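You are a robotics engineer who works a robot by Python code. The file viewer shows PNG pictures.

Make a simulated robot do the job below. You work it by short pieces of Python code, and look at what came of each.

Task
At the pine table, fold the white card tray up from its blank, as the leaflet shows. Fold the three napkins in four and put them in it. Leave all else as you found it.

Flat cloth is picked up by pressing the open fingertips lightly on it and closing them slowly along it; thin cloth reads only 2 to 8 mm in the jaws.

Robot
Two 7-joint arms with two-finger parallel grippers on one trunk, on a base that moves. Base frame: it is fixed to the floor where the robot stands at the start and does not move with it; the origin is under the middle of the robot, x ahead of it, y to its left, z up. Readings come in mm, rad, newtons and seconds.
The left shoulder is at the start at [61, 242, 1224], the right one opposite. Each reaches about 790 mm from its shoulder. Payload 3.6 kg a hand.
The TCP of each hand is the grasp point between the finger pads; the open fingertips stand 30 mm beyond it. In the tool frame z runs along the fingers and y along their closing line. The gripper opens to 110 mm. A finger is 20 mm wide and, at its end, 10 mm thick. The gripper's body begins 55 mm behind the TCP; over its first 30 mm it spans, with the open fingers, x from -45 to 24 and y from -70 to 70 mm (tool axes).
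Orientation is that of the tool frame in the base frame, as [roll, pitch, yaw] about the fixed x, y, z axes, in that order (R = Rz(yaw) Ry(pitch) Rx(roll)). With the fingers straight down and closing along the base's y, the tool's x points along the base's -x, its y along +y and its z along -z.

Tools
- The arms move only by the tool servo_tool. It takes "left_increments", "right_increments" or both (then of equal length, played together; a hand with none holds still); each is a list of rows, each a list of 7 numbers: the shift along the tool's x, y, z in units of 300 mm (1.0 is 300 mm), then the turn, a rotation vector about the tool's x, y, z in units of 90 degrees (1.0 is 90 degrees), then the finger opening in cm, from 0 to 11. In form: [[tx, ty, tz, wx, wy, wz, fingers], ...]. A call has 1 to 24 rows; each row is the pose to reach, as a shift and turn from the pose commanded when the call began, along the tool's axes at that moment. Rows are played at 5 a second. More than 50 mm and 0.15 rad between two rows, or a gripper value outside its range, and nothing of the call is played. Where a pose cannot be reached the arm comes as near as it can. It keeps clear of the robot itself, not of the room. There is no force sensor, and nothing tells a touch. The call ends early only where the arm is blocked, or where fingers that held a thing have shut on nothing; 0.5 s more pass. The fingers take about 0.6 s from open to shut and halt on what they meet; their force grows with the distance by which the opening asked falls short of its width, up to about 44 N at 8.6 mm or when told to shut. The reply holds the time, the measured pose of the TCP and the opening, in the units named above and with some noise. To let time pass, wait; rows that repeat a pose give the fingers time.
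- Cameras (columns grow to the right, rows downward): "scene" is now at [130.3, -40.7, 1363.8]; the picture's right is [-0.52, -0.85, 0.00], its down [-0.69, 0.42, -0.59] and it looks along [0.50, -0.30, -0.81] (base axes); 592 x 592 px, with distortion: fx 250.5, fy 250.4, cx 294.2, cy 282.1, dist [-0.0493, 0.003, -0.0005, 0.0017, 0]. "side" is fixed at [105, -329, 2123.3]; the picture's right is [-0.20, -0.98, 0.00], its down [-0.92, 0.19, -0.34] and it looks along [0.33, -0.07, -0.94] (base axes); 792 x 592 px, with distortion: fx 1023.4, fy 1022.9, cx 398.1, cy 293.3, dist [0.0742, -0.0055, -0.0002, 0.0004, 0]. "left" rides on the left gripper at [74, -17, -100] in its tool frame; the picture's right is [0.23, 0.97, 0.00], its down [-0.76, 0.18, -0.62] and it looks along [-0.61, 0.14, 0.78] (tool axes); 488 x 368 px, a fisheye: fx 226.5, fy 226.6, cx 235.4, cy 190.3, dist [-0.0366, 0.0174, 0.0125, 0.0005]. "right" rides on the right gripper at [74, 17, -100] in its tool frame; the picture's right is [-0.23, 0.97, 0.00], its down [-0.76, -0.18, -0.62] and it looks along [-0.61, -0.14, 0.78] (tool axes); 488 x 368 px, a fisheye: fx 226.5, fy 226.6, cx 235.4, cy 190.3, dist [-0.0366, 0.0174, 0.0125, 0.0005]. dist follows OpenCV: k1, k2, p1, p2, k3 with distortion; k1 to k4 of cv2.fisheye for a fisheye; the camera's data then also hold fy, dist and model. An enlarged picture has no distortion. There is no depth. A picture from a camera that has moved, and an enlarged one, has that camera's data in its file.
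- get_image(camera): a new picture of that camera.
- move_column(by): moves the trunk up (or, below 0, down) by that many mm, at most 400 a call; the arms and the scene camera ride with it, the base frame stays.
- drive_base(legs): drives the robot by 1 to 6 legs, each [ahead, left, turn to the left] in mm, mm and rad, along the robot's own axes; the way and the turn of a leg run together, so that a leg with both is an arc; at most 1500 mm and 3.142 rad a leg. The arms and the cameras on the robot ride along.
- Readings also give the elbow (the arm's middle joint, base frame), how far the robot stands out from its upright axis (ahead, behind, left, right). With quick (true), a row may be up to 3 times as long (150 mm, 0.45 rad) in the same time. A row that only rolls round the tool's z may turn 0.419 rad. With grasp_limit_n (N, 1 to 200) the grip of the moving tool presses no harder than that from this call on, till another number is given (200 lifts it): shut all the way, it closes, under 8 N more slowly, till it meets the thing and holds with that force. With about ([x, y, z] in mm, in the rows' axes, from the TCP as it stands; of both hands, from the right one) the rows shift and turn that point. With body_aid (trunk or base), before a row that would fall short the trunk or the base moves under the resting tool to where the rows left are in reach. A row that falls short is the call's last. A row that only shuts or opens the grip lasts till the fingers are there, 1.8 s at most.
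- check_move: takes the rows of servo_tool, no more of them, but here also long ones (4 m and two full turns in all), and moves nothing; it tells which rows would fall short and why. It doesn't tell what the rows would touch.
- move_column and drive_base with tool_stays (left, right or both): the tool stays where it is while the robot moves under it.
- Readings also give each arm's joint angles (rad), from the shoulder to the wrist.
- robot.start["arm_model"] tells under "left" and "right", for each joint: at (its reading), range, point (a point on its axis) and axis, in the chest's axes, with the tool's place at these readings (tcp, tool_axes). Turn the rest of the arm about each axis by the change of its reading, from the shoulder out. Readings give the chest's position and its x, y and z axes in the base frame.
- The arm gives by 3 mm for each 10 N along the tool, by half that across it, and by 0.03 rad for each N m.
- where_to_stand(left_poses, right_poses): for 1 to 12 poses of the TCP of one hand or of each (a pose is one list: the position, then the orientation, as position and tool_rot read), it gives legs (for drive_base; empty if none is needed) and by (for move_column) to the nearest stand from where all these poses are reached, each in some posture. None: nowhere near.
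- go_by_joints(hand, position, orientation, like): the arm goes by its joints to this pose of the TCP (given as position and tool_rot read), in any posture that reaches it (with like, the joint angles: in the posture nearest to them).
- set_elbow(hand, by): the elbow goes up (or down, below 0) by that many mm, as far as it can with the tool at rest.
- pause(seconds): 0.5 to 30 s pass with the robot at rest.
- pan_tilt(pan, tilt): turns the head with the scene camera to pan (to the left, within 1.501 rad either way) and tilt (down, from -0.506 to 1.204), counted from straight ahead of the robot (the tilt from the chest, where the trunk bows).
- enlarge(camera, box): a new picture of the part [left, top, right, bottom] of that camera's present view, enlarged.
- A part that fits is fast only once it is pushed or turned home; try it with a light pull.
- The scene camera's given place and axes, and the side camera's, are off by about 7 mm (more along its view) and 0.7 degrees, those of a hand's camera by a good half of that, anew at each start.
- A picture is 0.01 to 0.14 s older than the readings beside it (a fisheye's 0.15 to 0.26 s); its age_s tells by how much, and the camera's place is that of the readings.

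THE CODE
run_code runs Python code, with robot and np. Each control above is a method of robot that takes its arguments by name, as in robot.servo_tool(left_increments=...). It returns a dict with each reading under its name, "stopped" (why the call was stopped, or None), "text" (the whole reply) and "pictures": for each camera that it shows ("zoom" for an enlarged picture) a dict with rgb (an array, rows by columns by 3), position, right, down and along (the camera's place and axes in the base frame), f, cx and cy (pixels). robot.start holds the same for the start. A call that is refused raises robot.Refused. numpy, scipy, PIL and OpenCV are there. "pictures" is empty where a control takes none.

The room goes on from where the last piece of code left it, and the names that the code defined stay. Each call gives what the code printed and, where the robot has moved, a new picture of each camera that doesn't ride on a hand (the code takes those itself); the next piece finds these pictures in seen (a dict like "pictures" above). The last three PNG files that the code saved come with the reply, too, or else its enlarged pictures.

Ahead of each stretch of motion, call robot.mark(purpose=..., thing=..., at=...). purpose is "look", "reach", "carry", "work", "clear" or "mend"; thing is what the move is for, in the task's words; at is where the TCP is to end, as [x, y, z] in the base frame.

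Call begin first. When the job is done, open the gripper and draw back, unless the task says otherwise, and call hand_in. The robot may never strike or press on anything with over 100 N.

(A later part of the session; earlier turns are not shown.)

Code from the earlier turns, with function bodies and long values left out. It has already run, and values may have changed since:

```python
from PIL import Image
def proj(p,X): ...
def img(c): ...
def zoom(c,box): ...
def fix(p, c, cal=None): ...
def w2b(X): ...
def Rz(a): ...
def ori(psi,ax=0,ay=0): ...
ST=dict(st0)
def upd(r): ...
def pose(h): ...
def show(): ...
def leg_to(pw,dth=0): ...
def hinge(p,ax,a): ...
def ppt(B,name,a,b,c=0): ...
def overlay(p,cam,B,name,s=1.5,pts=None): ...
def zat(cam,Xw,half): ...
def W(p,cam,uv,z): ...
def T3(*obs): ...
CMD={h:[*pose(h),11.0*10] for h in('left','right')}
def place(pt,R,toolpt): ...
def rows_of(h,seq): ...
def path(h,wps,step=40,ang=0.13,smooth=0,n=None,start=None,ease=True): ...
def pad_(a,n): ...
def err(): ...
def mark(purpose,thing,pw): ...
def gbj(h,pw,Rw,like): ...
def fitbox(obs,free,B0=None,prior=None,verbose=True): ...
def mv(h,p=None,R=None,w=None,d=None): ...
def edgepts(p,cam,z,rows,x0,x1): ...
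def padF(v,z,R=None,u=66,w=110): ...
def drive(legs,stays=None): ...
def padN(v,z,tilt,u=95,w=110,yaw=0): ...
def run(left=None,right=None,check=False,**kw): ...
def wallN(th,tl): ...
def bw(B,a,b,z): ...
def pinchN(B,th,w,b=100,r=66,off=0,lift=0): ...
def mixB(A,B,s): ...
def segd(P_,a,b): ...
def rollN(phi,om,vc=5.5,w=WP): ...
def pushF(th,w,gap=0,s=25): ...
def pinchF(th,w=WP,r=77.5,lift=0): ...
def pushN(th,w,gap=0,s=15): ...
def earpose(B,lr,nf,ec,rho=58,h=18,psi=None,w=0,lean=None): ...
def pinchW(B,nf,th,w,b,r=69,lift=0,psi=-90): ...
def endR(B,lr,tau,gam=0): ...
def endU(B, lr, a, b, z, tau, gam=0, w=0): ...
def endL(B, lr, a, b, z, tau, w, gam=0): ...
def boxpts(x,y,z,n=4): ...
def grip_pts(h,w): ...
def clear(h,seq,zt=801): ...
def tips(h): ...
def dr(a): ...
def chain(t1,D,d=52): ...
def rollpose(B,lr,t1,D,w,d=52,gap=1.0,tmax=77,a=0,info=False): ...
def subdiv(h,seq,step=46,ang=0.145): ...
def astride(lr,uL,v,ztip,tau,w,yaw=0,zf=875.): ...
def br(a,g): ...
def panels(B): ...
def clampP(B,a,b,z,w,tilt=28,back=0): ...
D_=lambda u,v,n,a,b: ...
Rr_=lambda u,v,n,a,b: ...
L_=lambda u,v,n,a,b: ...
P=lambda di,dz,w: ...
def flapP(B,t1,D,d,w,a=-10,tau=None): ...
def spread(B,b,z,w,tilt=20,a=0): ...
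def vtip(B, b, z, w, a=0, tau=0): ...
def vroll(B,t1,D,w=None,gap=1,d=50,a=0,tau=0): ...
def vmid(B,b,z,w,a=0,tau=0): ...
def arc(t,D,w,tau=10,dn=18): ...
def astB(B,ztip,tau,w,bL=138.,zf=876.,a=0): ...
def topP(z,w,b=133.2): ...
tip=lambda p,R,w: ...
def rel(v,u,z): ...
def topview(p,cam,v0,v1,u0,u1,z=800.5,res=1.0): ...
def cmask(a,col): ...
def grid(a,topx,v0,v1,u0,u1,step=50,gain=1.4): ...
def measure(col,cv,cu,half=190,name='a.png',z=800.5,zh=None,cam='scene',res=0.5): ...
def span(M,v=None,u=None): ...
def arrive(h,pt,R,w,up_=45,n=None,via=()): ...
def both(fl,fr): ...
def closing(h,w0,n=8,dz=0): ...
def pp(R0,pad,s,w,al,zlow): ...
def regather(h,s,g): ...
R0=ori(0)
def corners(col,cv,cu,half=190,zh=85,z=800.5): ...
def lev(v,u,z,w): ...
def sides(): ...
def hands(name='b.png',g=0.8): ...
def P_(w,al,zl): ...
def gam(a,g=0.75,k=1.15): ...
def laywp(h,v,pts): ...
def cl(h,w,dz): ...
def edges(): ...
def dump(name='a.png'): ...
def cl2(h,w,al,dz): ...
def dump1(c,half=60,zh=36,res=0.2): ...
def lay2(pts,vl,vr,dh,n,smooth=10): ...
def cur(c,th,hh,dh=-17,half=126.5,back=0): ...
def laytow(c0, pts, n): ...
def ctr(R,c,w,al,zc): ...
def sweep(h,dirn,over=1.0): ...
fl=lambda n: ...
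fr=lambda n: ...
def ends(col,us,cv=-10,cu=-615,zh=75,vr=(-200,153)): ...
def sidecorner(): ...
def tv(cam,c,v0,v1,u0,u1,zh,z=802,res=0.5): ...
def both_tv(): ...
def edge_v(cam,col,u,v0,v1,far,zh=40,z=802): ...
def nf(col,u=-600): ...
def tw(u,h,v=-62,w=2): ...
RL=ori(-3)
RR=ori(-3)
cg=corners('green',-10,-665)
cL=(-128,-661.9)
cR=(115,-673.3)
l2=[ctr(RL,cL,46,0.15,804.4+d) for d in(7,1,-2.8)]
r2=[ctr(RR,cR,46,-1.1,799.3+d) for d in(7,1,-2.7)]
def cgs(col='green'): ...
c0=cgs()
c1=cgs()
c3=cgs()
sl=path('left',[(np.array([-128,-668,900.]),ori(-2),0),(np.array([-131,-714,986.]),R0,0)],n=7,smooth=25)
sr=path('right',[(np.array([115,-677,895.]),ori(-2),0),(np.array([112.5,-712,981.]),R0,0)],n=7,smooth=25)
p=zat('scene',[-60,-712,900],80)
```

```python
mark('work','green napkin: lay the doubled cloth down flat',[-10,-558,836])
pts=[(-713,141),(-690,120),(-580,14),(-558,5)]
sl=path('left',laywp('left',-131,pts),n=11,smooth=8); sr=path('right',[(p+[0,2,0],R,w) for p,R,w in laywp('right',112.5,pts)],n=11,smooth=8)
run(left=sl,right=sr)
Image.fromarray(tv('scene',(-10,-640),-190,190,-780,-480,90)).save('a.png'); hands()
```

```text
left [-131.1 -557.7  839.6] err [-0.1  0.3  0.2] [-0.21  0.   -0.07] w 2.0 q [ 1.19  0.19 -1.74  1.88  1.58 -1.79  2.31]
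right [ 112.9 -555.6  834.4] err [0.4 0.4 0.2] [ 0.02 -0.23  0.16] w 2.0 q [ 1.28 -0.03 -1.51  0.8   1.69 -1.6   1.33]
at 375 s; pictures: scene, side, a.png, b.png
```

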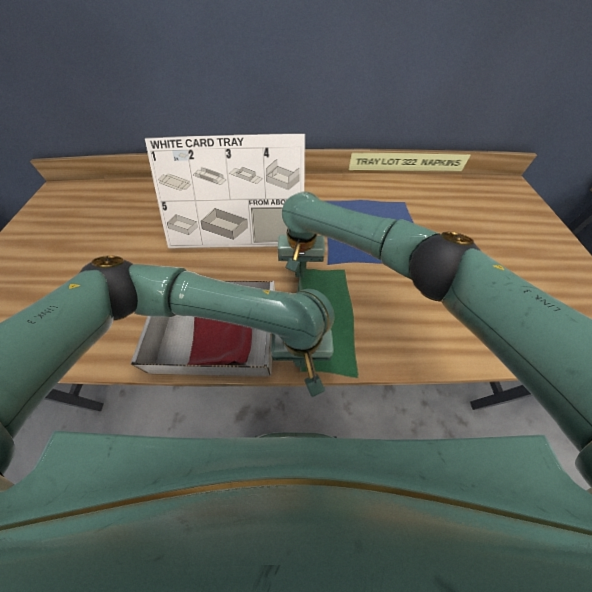

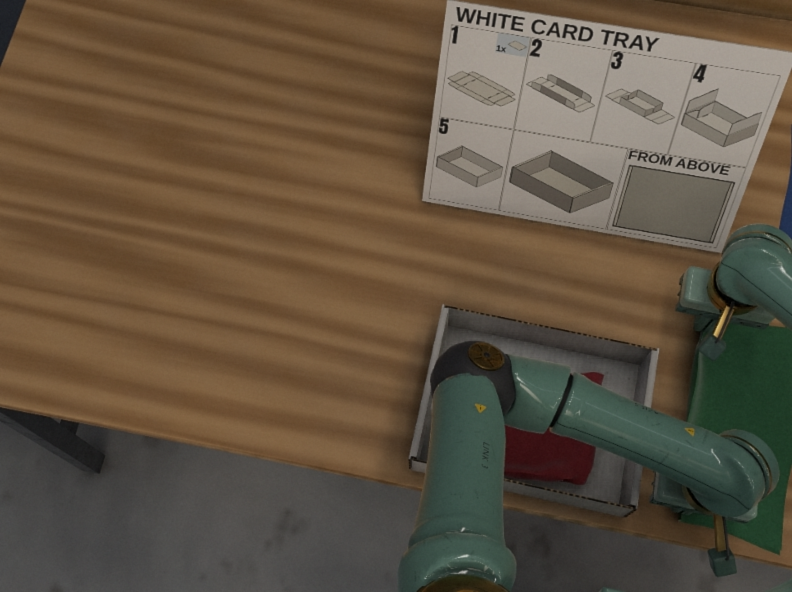

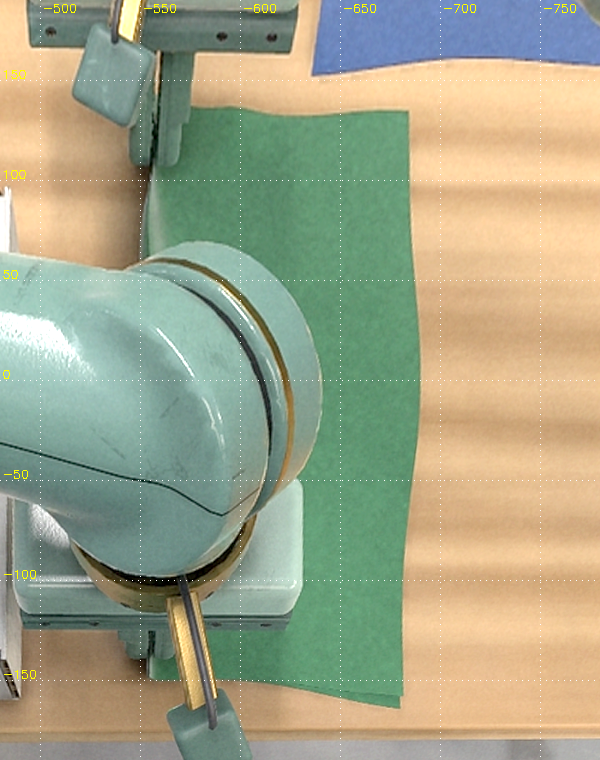

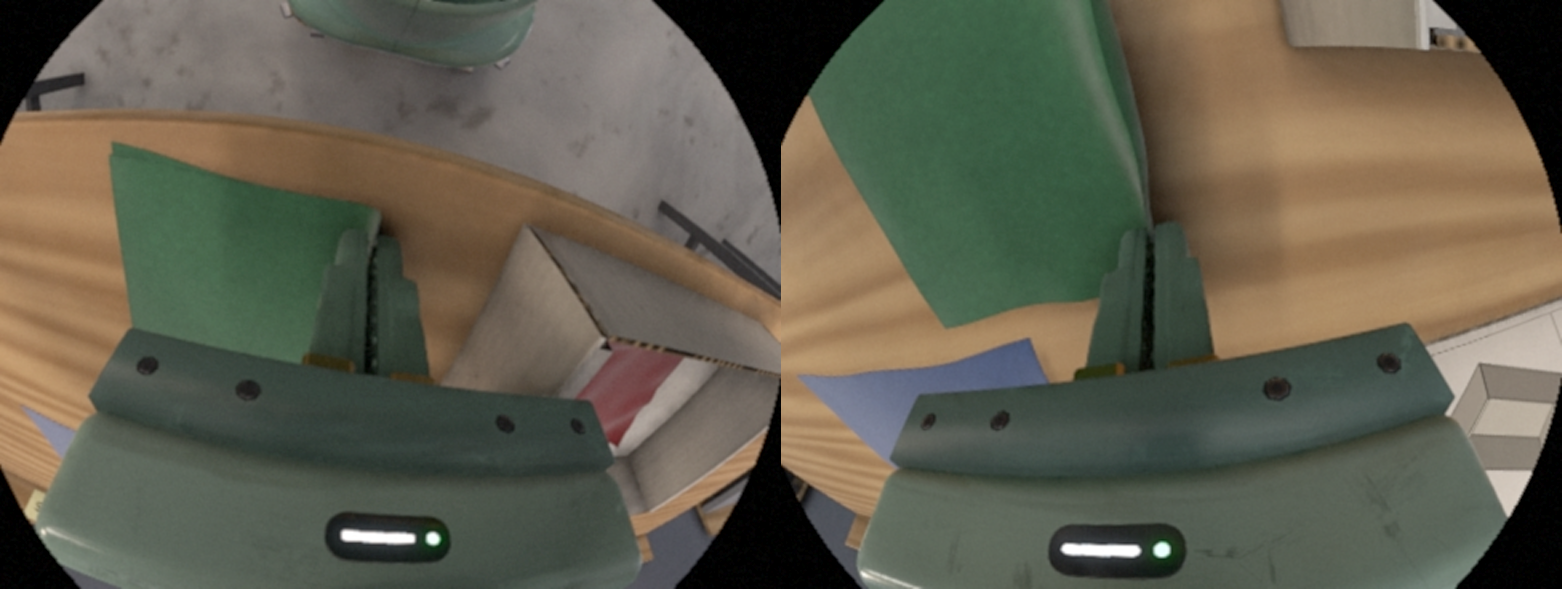

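```python
import inspect
show()
```

```text
left [-131.1 -557.7  839.6] z [-0.    -0.004 -1.   ] y [ 0.001  1.    -0.004] w 2.0 q [ 1.19  0.19 -1.74  1.88  1.58 -1.79  2.31]
right [ 112.9 -555.6  834.4] z [ 0.004  0.    -1.   ] y [-0.003  1.     0.   ] w 2.0 q [ 1.28 -0.03 -1.51  0.8   1.69 -1.6   1.33]
robot [-438.2 -545.4    0. ] -0.005 t 374.8
at 375 s; pictures: none, as the robot has not moved
```

```python
sl=sweep('left',[0,1]); sr=sweep('right',[0,1])
mark('work','green napkin',sl[-1][0])
r=run(left=sl,right=sr)
show()
pl=CMD['left'][0]; pr=CMD['right'][0]
wl=[(pl+[0,0,35],R0,20),(np.array([-60,-560,930.]),ori(-45),55)]
wr=[(pr+[0,0,35],R0,10),(np.array([125,-700,930.]),ori(0,0,-8),0)]
a,b=both(lambda n:path('left',wl,smooth=20,n=n),lambda n:path('right',wr,smooth=20,n=n))
mark('clear','green napkin',wl[-1][0])
r=run(left=a,right=b); show()
print(cgs('green'))
p=zat('scene',[-10,-640,801],190); Image.fromarray(gam(p['rgb']) if False else p['rgb']).save('a.png')
```

```text
left [-131.1 -534.   835.4] err [-0.1  0.   0.3] [-0.21  0.   -0.07] w 13.9 q [ 1.18  0.27 -1.74  1.93  1.55 -1.77  2.28]
right [ 112.7 -531.9  831.1] err [0.2 0.1 1.2] [-0.09 -0.29  0.16] w 13.9 q [ 1.27 -0.13 -1.5   0.66  1.68 -1.58  1.29]
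left [-131.1 -534.   835.4] z [-0.    -0.004 -1.   ] y [ 0.001  1.    -0.004] w 13.9 q [ 1.18  0.27 -1.74  1.93  1.55 -1.77  2.28]
right [ 112.7 -531.9  831.1] z [ 0.005 -0.002 -1.   ] y [-0.003  1.    -0.002] w 13.9 q [ 1.27 -0.13 -1.5   0.66  1.68 -1.58  1.29]
robot [-438.2 -545.4    0. ] -0.005 t 376.1
left [ -59.3 -559.5  930. ] err [0.7 0.5 0. ] [-0.06  0.06 -0.16] w 55.1 q [ 1.35  0.2  -1.54  1.79  1.88 -1.95  1.44]
right [ 125.2 -699.6  929.7] err [ 0.2  0.4 -0.3] [ 0.09 -0.02  0.17] w 0.0 q [ 1.41  0.5  -1.48  1.41  1.74 -1.69  1.44]
left [ -59.3 -559.5  930. ] z [-0.001 -0.001 -1.   ] y [ 0.709  0.705 -0.002] w 55.1 q [ 1.35  0.2  -1.54  1.79  1.88 -1.95  1.44]
right [ 125.2 -699.6  929.7] z [ 0.14   0.002 -0.99 ] y [-0.003  1.     0.002] w 0.0 q [ 1.41  0.5  -1.48  1.41  1.74 -1.69  1.44]
robot [-438.2 -545.4    0. ] -0.005 t 378.2
{'NL': array([-146.5, -538. ]), 'NR': array([-162.5, -679. ]), 'FL': array([ 132.5, -633.5]), 'FR': array([ 135. , -682.5])}
at 378 s; pictures: scene, side, a.png
```

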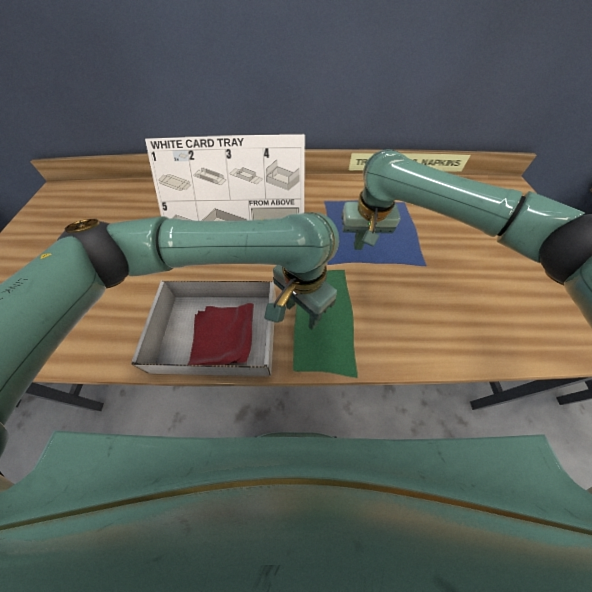

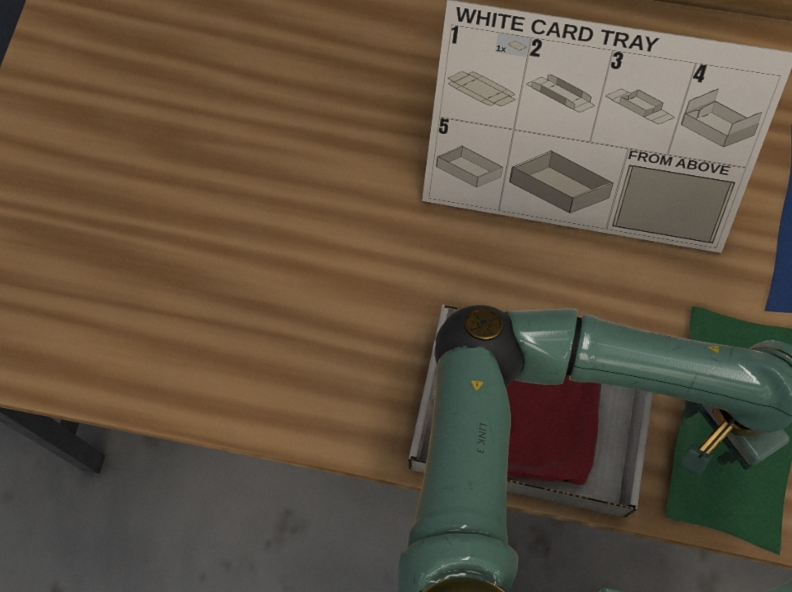

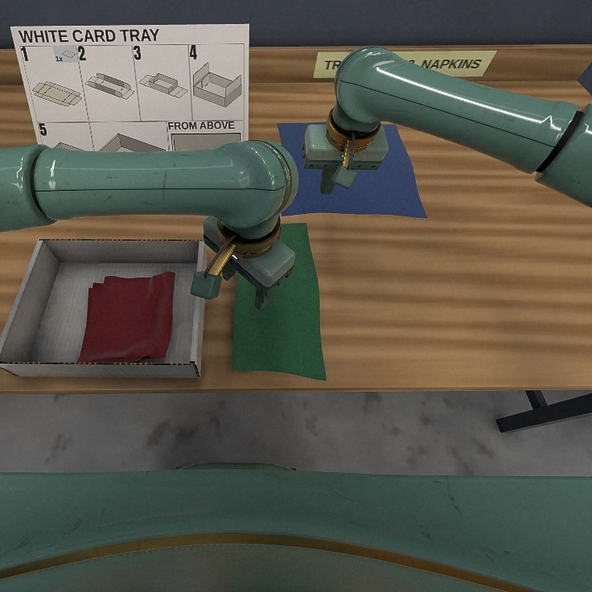

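```python
for u in (-550,-570,-590,-610,-630,-650,-670):
    try: print(u, nf('green',u))
    except Exception as e: print(u,'err',e)
p=zat('scene',[-10,-610,801],75)
a,toW,topx=topview(p,'scene',-200,180,-780,-470,801,0.5)
Image.fromarray(a).save('a.png')
p2=zat('side',[-10,-600,801],150)
a2,toW2,topx2=topview(p2,'side',-200,180,-780,-470,801,0.5)
Image.fromarray(a2).save('b.png')
```

```text
-550 (np.float64(-151.2), np.float64(138.2))
-570 (np.float64(-151.5), np.float64(136.0))
-590 (np.float64(-151.2), np.float64(133.5))
-610 (np.float64(-152.8), np.float64(131.5))
-630 (np.float64(-155.8), np.float64(130.8))
-650 (np.float64(-160.2), np.float64(131.5))
-670 (np.float64(-164.2), np.float64(133.0))
at 378 s; pictures: a.png, b.png
```

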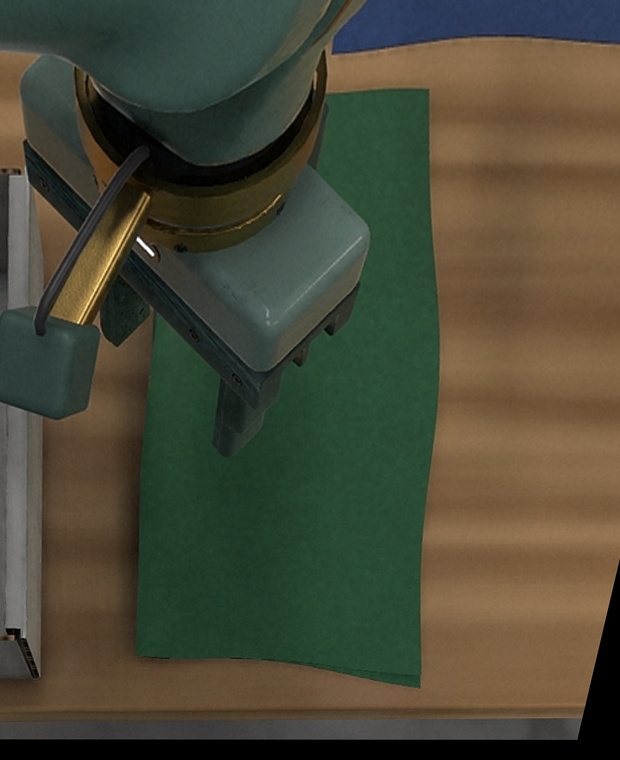

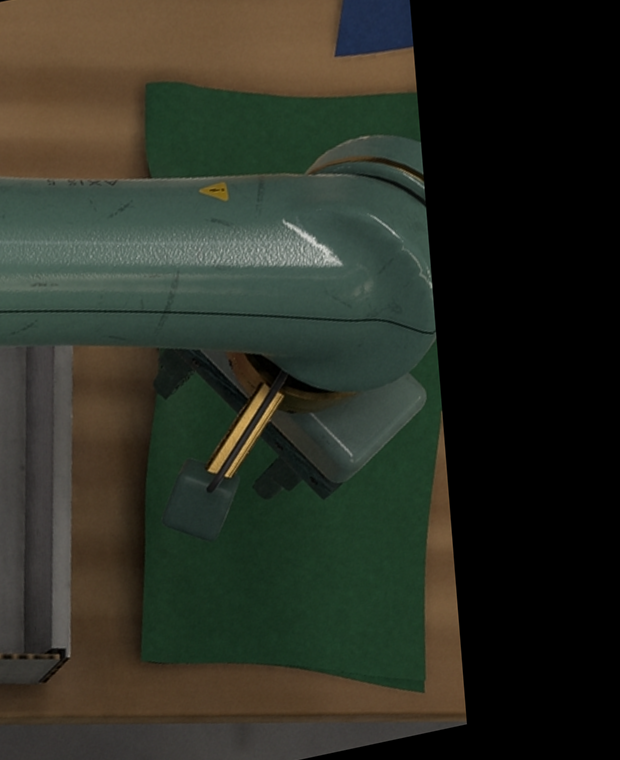

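```python
R2=ori(-91.2); c2=np.array([-11,-613.])
w1,w2,w3=[ctr(R2,c2,70,0.0,805.6+d) for d in (6,1,-2.8)]
s=path('left',[(w1[0]+[0,0,35],R2,70),w1],smooth=25,ang=0.14)+[w2,w3]
mark('reach','green napkin',w3[0])
r=run(left=s,grasp_limit_n=7.5); show()
print(nf('green',-560),nf('green',-600),nf('green',-660))
mark('work','green napkin',w3[0])
r=run(left=[mv('left',w=w) for w in (65,60,55,50)])
print(nf('green',-560),nf('green',-600),nf('green',-660))
Image.fromarray(both_tv()).save('a.png'); hands()
```

```text
left [ -10.7 -612.9  835. ] err [0.3 0.1 2.2] [-0.18 -0.2   0.15] w 70.0 q [ 1.12 -0.04 -1.48  1.26  1.57 -1.81  0.27]
right [ 124.6 -699.2  929.8] err [-0.4  0.8 -0.2] [-0.03 -0.02  0.04] w 0.0 q [ 1.41  0.49 -1.48  1.41  1.74 -1.69  1.44]
left [ -10.7 -612.9  835. ] z [ 0.004 -0.003 -1.   ] y [ 1.    -0.018  0.004] w 70.0 q [ 1.12 -0.04 -1.48  1.26  1.57 -1.81  0.27]
right [ 124.6 -699.2  929.8] z [ 0.14 -0.   -0.99] y [-0.001  1.    -0.001] w 0.0 q [ 1.41  0.49 -1.48  1.41  1.74 -1.69  1.44]
robot [-438.2 -545.4    0. ] -0.005 t 380.9
(np.float64(-150.2), np.float64(136.8)) (np.float64(-151.0), np.float64(131.5)) (np.float64(-161.8), np.float64(131.5))
left [ -10.8 -612.9  834.9] err [0.2 0.1 2.1] [-0.01 -0.38 -0.14] w 50.2 q [ 1.12 -0.04 -1.48  1.27  1.57 -1.81  0.28]
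right [ 124.8 -699.4  929.8] err [-0.2  0.6 -0.2] [-0.03 -0.02  0.04] w 0.0 q [ 1.41  0.49 -1.48  1.41  1.74 -1.69  1.44]
(np.float64(-141.0), np.float64(128.8)) (np.float64(-142.0), np.float64(123.0)) (np.float64(-152.5), np.float64(122.0))
at 383 s; pictures: scene, side, a.png, b.png
```

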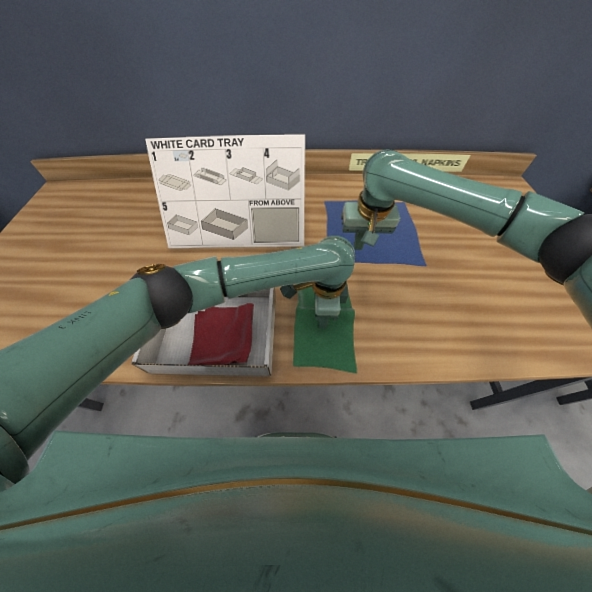

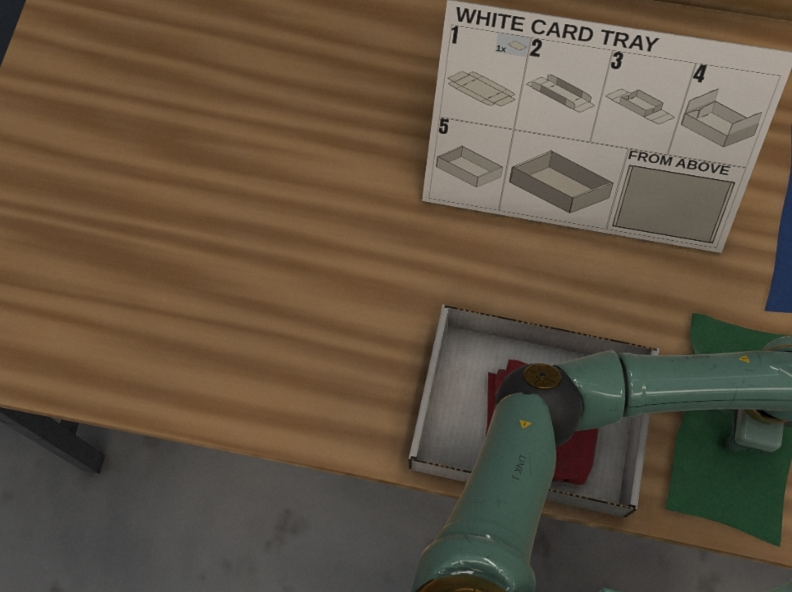

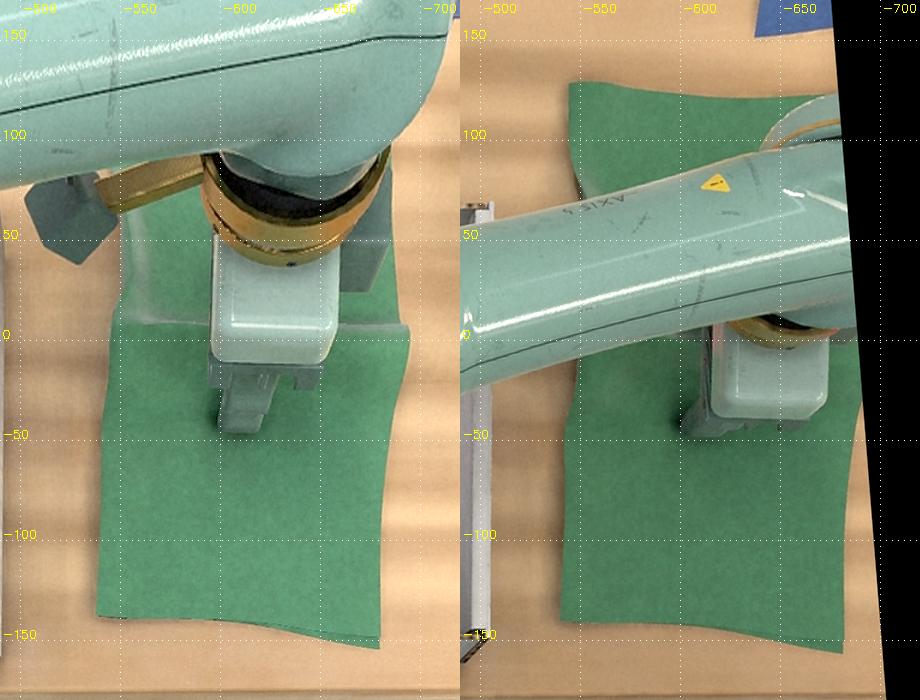

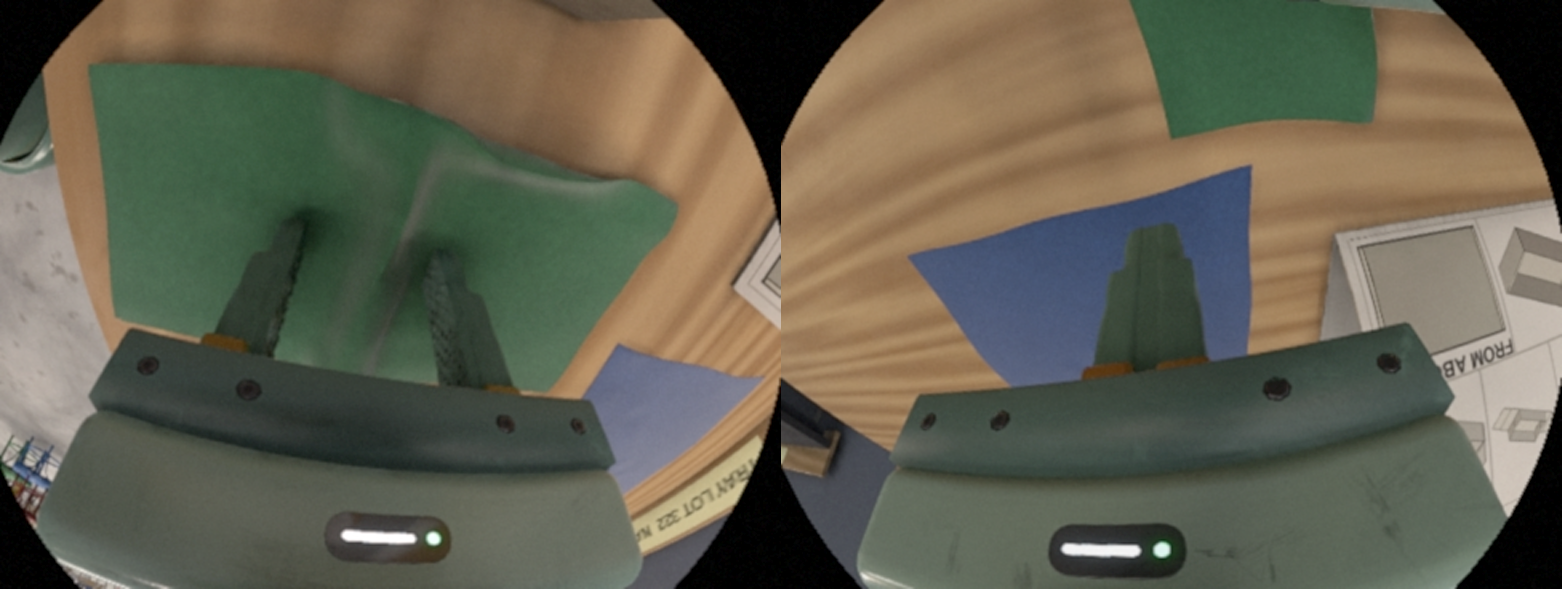

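```python
r=run(left=[mv('left',w=w) for w in (43,36,29,22,15)])
print(nf('green',-560),nf('green',-600),nf('green',-660))
r=run(left=[mv('left',w=w) for w in (8,2,2)],grasp_limit_n=20)
print(nf('green',-560),nf('green',-600),nf('green',-660))
Image.fromarray(both_tv()).save('a.png'); hands()
```

```text
left [ -10.8 -613.   835. ] err [ 0.2 -0.   2.2] [-0.24 -0.43 -0.2 ] w 13.9 q [ 1.12 -0.04 -1.48  1.27  1.56 -1.81  0.27]
right [ 124.9 -699.4  929.8] err [-0.1  0.6 -0.2] [-0.02 -0.02  0.16] w 0.0 q [ 1.41  0.49 -1.48  1.41  1.74 -1.69  1.44]
(np.float64(-127.2), np.float64(108.2)) (np.float64(-130.2), np.float64(104.5)) (np.float64(-143.2), None)
left [ -10.4 -612.8  835. ] err [0.6 0.2 2.2] [-0.29 -0.2  -0.02] w 2.6 q [ 1.12 -0.03 -1.48  1.27  1.57 -1.81  0.27]
right [ 124.9 -699.4  929.9] err [-0.1  0.6 -0.1] [-0.02 -0.02  0.16] w 0.0 q [ 1.41  0.49 -1.48  1.41  1.74 -1.69  1.44]
(np.float64(-127.0), np.float64(100.5)) (np.float64(-130.0), np.float64(99.0)) (np.float64(-143.5), None)
at 388 s; pictures: scene, side, a.png, b.png
```

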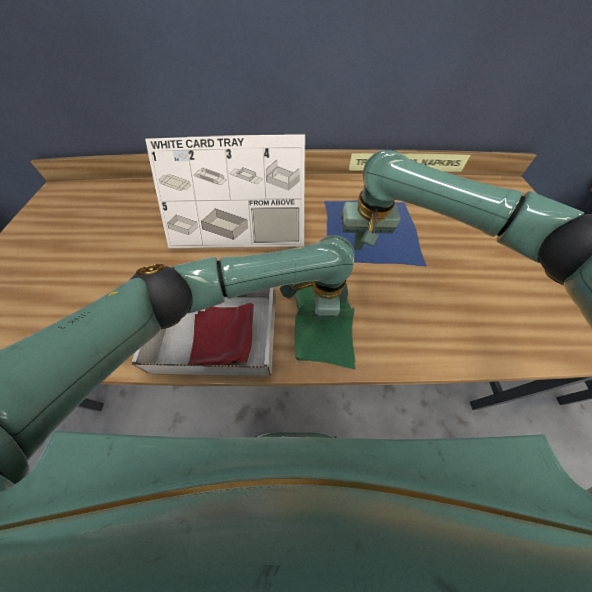

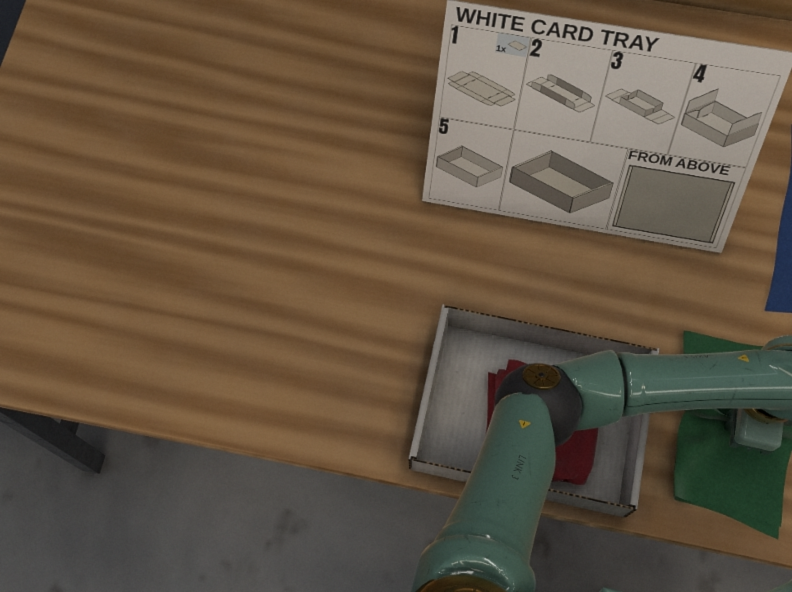

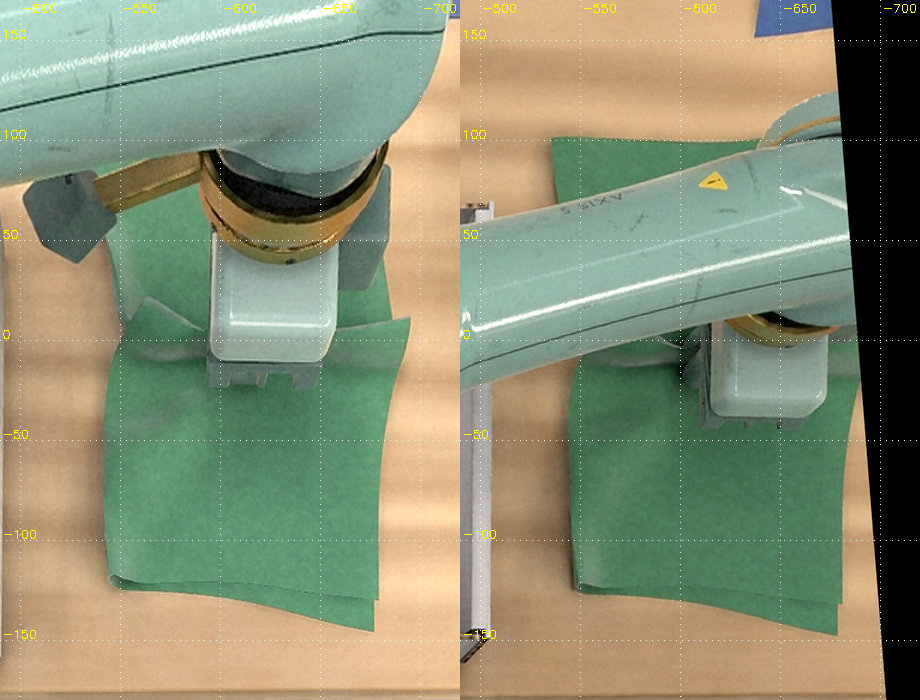

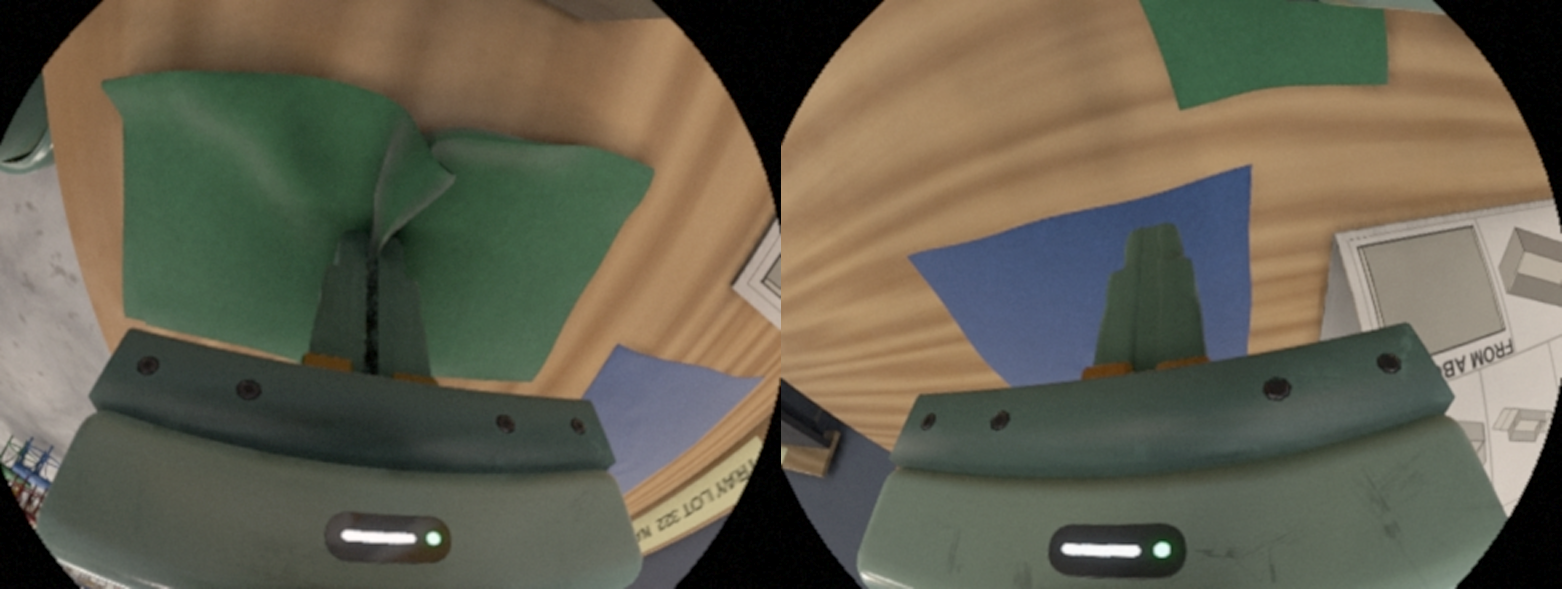

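```python
RB=ori(0,0,-15)
pl=CMD['left'][0]
a=path('left',[(pl+[0,0,155],R2,2)],n=8)
e=tip([176,-783,860],RB,0)
b=path('right',[e],n=5)
mark('work','green napkin',a[-1][0])
r=run(left=a,right=b); show()
p=zat('scene',[-10,-613,880],70); p2=zat('side',[-10,-600,880],150)
Image.fromarray(np.hstack([gam(p['rgb']),gam(p2['rgb'])])).save('a.png'); hands()
```

```text
left [ -11.1 -612.4  988.3] err [-0.1  0.6  0.5] [-0.   -0.09  0.03] w 2.6 q [ 1.43  0.   -1.42  1.49  2.02 -2.1   0.58]
right [ 168.4 -782.5  888.8] err [ 0.2  0.5 -0.2] [-0.31  0.1   0.08] w 0.0 q [ 1.3   0.59 -1.42  1.26  1.53 -1.44  1.13]
left [ -11.1 -612.4  988.3] z [ 0.002 -0.    -1.   ] y [ 1.    -0.02   0.002] w 2.6 q [ 1.43  0.   -1.42  1.49  2.02 -2.1   0.58]
right [ 168.4 -782.5  888.8] z [ 0.257 -0.005 -0.966] y [-0.001  1.    -0.005] w 0.0 q [ 1.3   0.59 -1.42  1.26  1.53 -1.44  1.13]
robot [-438.2 -545.4    0. ] -0.005 t 389.9
Traceback (most recent call last):
  File "code228", line 9, in <module>
    Image.fromarray(np.hstack([gam(p['rgb']),gam(p2['rgb'])])).save('a.png'); hands()
                    ~~~~~~~~~^^^^^^^^^^^^^^^^^^^^^^^^^^^^^^^^
ValueError: all the input array dimensions except for the concatenation axis must match exactly, but along dimension 0, the array at index 0 has size 592 and the array at index 1 has size 588
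at 391 s; pictures: scene, side, 1353_zoom.png, 1355_zoom.png
```

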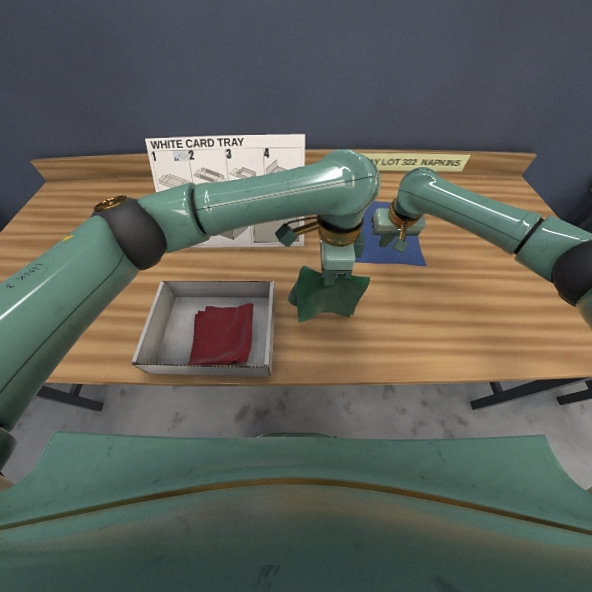

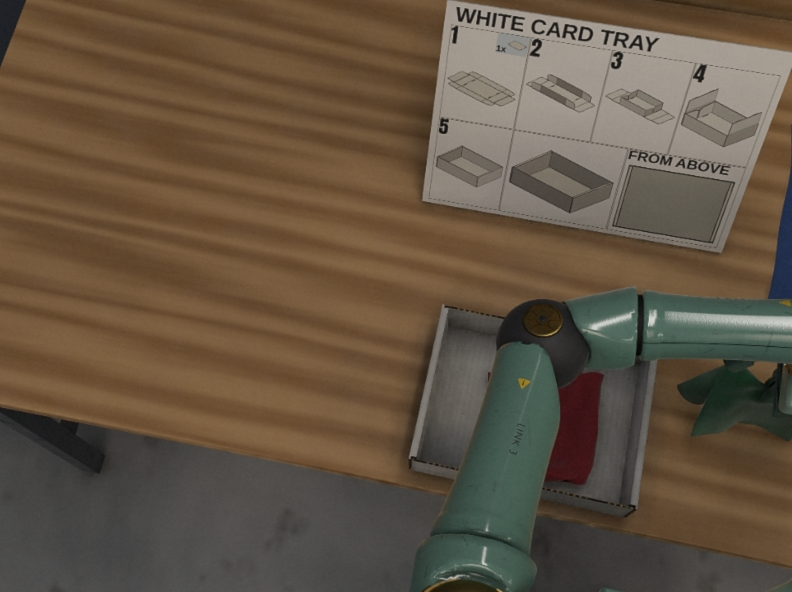

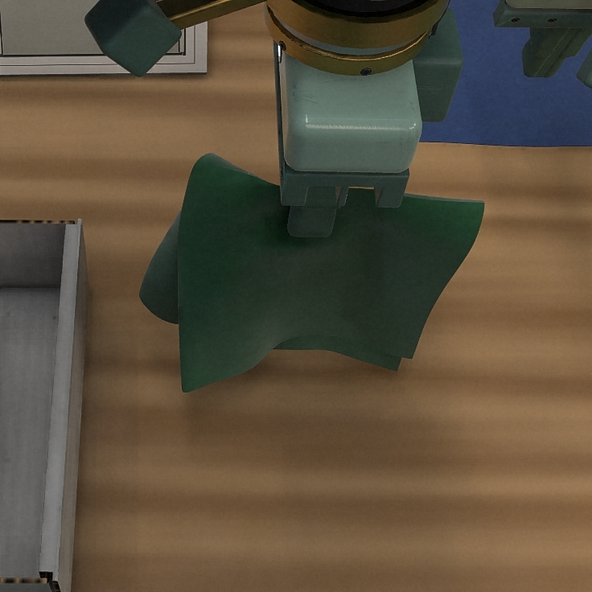

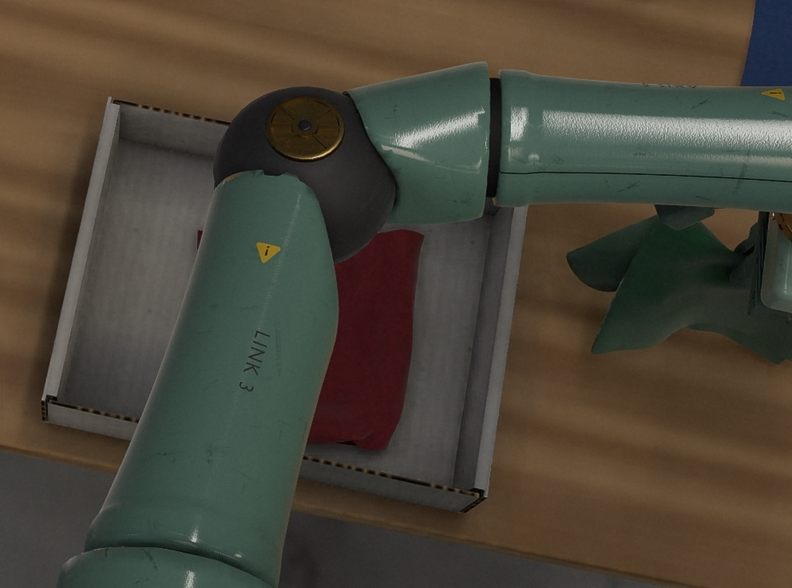

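```python
hands()
pr=fix(img('right'),'right'); 
uv=proj(pr,w2b(np.array([[-10,-613,880.]]))); print(uv)
pl_=img('left'); 
z=zoom('left',[60,0,420,270]); Image.fromarray(gam(z['rgb'])).save('a.png')
z=zat('scene',[-10,-613,880],55); Image.fromarray(gam(z['rgb'])).save('c.png')
```

```text
[[ 14.297 438.996]]
at 391 s; pictures: b.png, a.png, c.png
```

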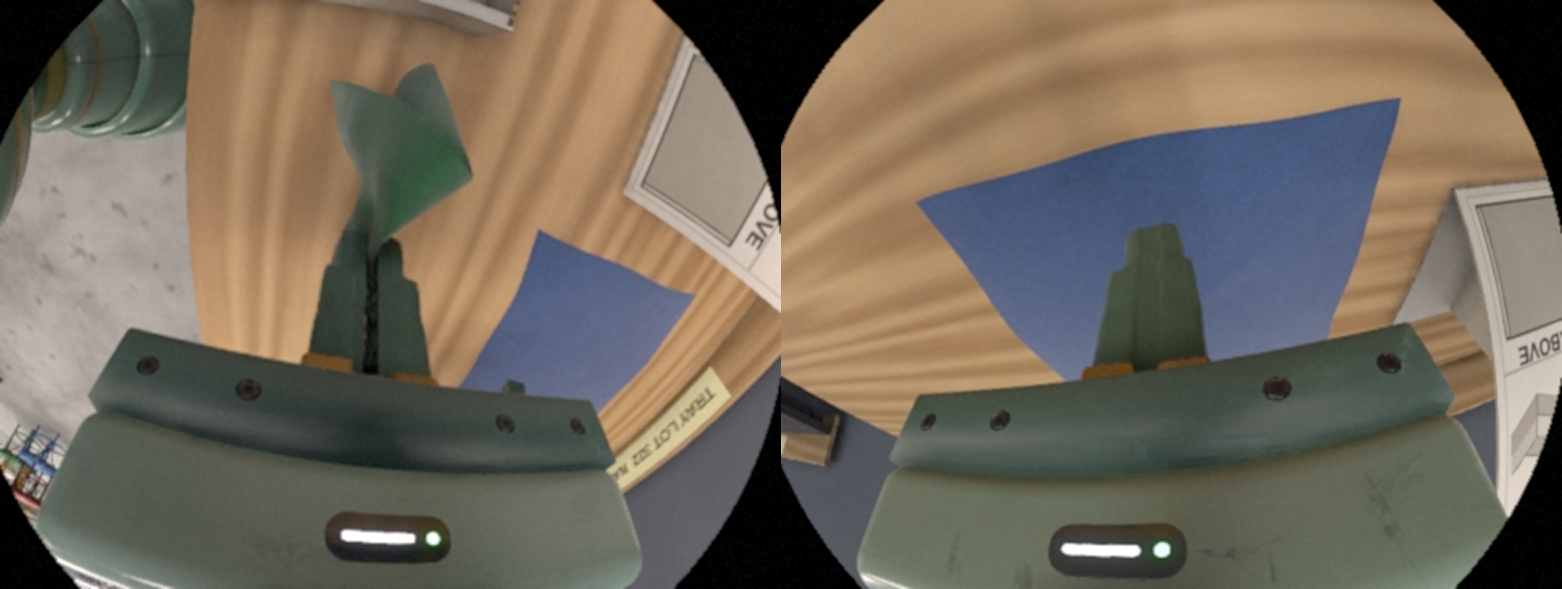

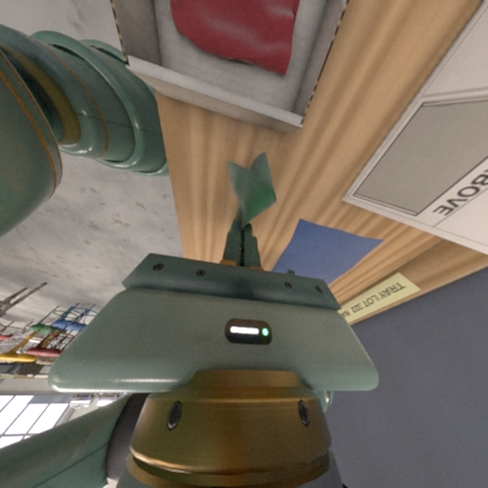

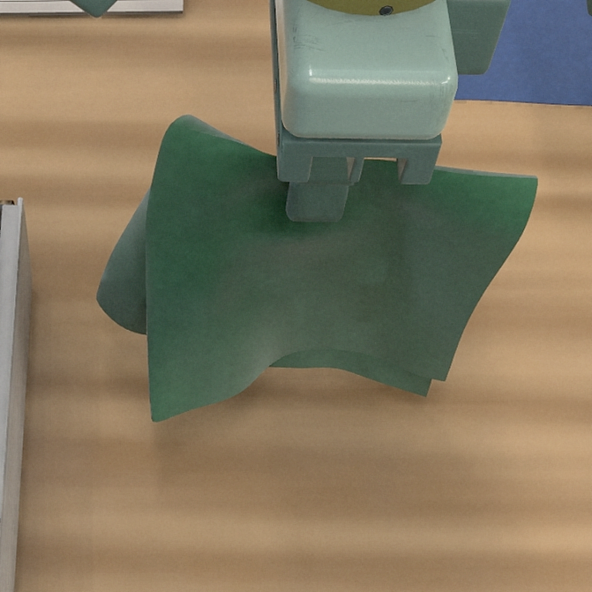

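```python
for nm,a_,b_ in [('near BL',(153,420),(331,81)),('far BL',(97,298),(431,65)),('ridge L',(182,117),(472,176))]:
    print(nm,T3((z,'scene',a_),(pl_,'left',(b_[0]/1.6,b_[1]/1.6))))
z2=zoom('left',[180,20,320,160]); Image.fromarray(gam(z2['rgb'])).save('a.png')
z3=zat('side',[-10,-580,880],70); Image.fromarray(gam(z3['rgb'])).save('c.png')
```

```text
near BL (array([ -49.9, -552.2,  843.8]), [1.3, 1.3])
far BL (array([   9.9, -527.5,  845.3]), [1.4, 1.4])
ridge L (array([  13.3, -563.1,  973.9]), [2.2, 2.2])
at 391 s; pictures: a.png, c.png
```

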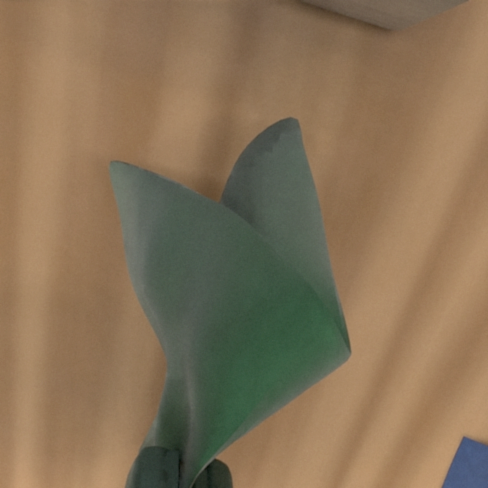

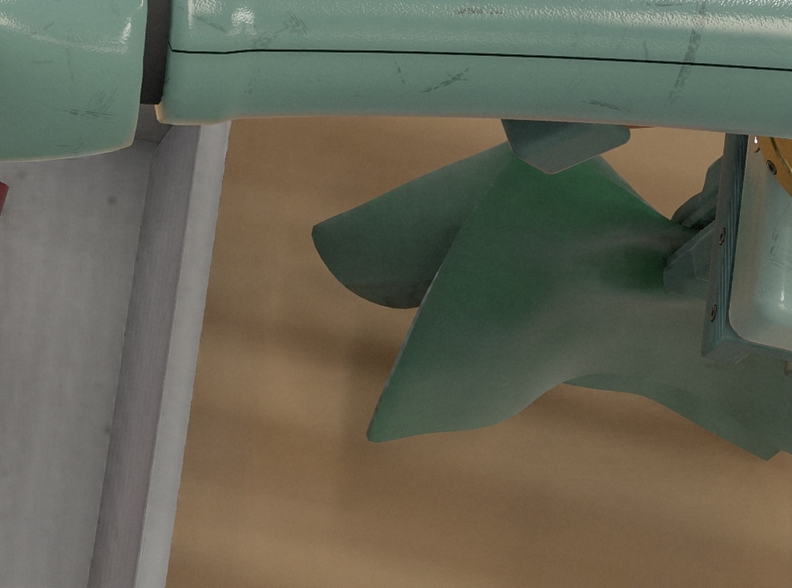

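```python
pl=CMD['left'][0]
wl=[(np.array([-14,-606,1048.]),ori(-72),2),(np.array([-50,-470,1052.]),ori(-12),2),(np.array([-55,-434,1030.]),R0,2),tw(-432,150,v=-55)]
a=path('left',wl,smooth=25,ang=0.14); n=len(a); print(n)
b=path('right',[tip([176,-783,803.5],RB,0)],n=n-2)+[tip([176,-783,801],RB,0),tip([176,-783,799.2],RB,0)]
mark('carry','green napkin',a[-1][0])
r=run(left=a,right=b); show()
z=zat('scene',[-55,-400,870],75); Image.fromarray(gam(z['rgb'])).save('a.png'); hands()
```

```text
14
left [ -55.  -430.8  986.3] err [ 0.   1.2 -0.3] [-0.21  0.12 -0.24] w 2.6 q [ 1.67  0.61 -1.71  2.1   2.02 -1.74  2.03]
right [ 168.6 -782.3  829.7] err [0.3 0.7 1.5] [-0.2  -0.01  0.22] w 0.0 q [ 1.21  0.52 -1.42  1.13  1.43 -1.3   1.03]
left [ -55.  -430.8  986.3] z [-0.002 -0.004 -1.   ] y [ 0.004  1.    -0.004] w 2.6 q [ 1.67  0.61 -1.71  2.1   2.02 -1.74  2.03]
right [ 168.6 -782.3  829.7] z [ 0.259 -0.002 -0.966] y [-0.004  1.    -0.003] w 0.0 q [ 1.21  0.52 -1.42  1.13  1.43 -1.3   1.03]
robot [-438.2 -545.4    0. ] -0.005 t 394.2
at 395 s; pictures: scene, side, a.png, b.png
```

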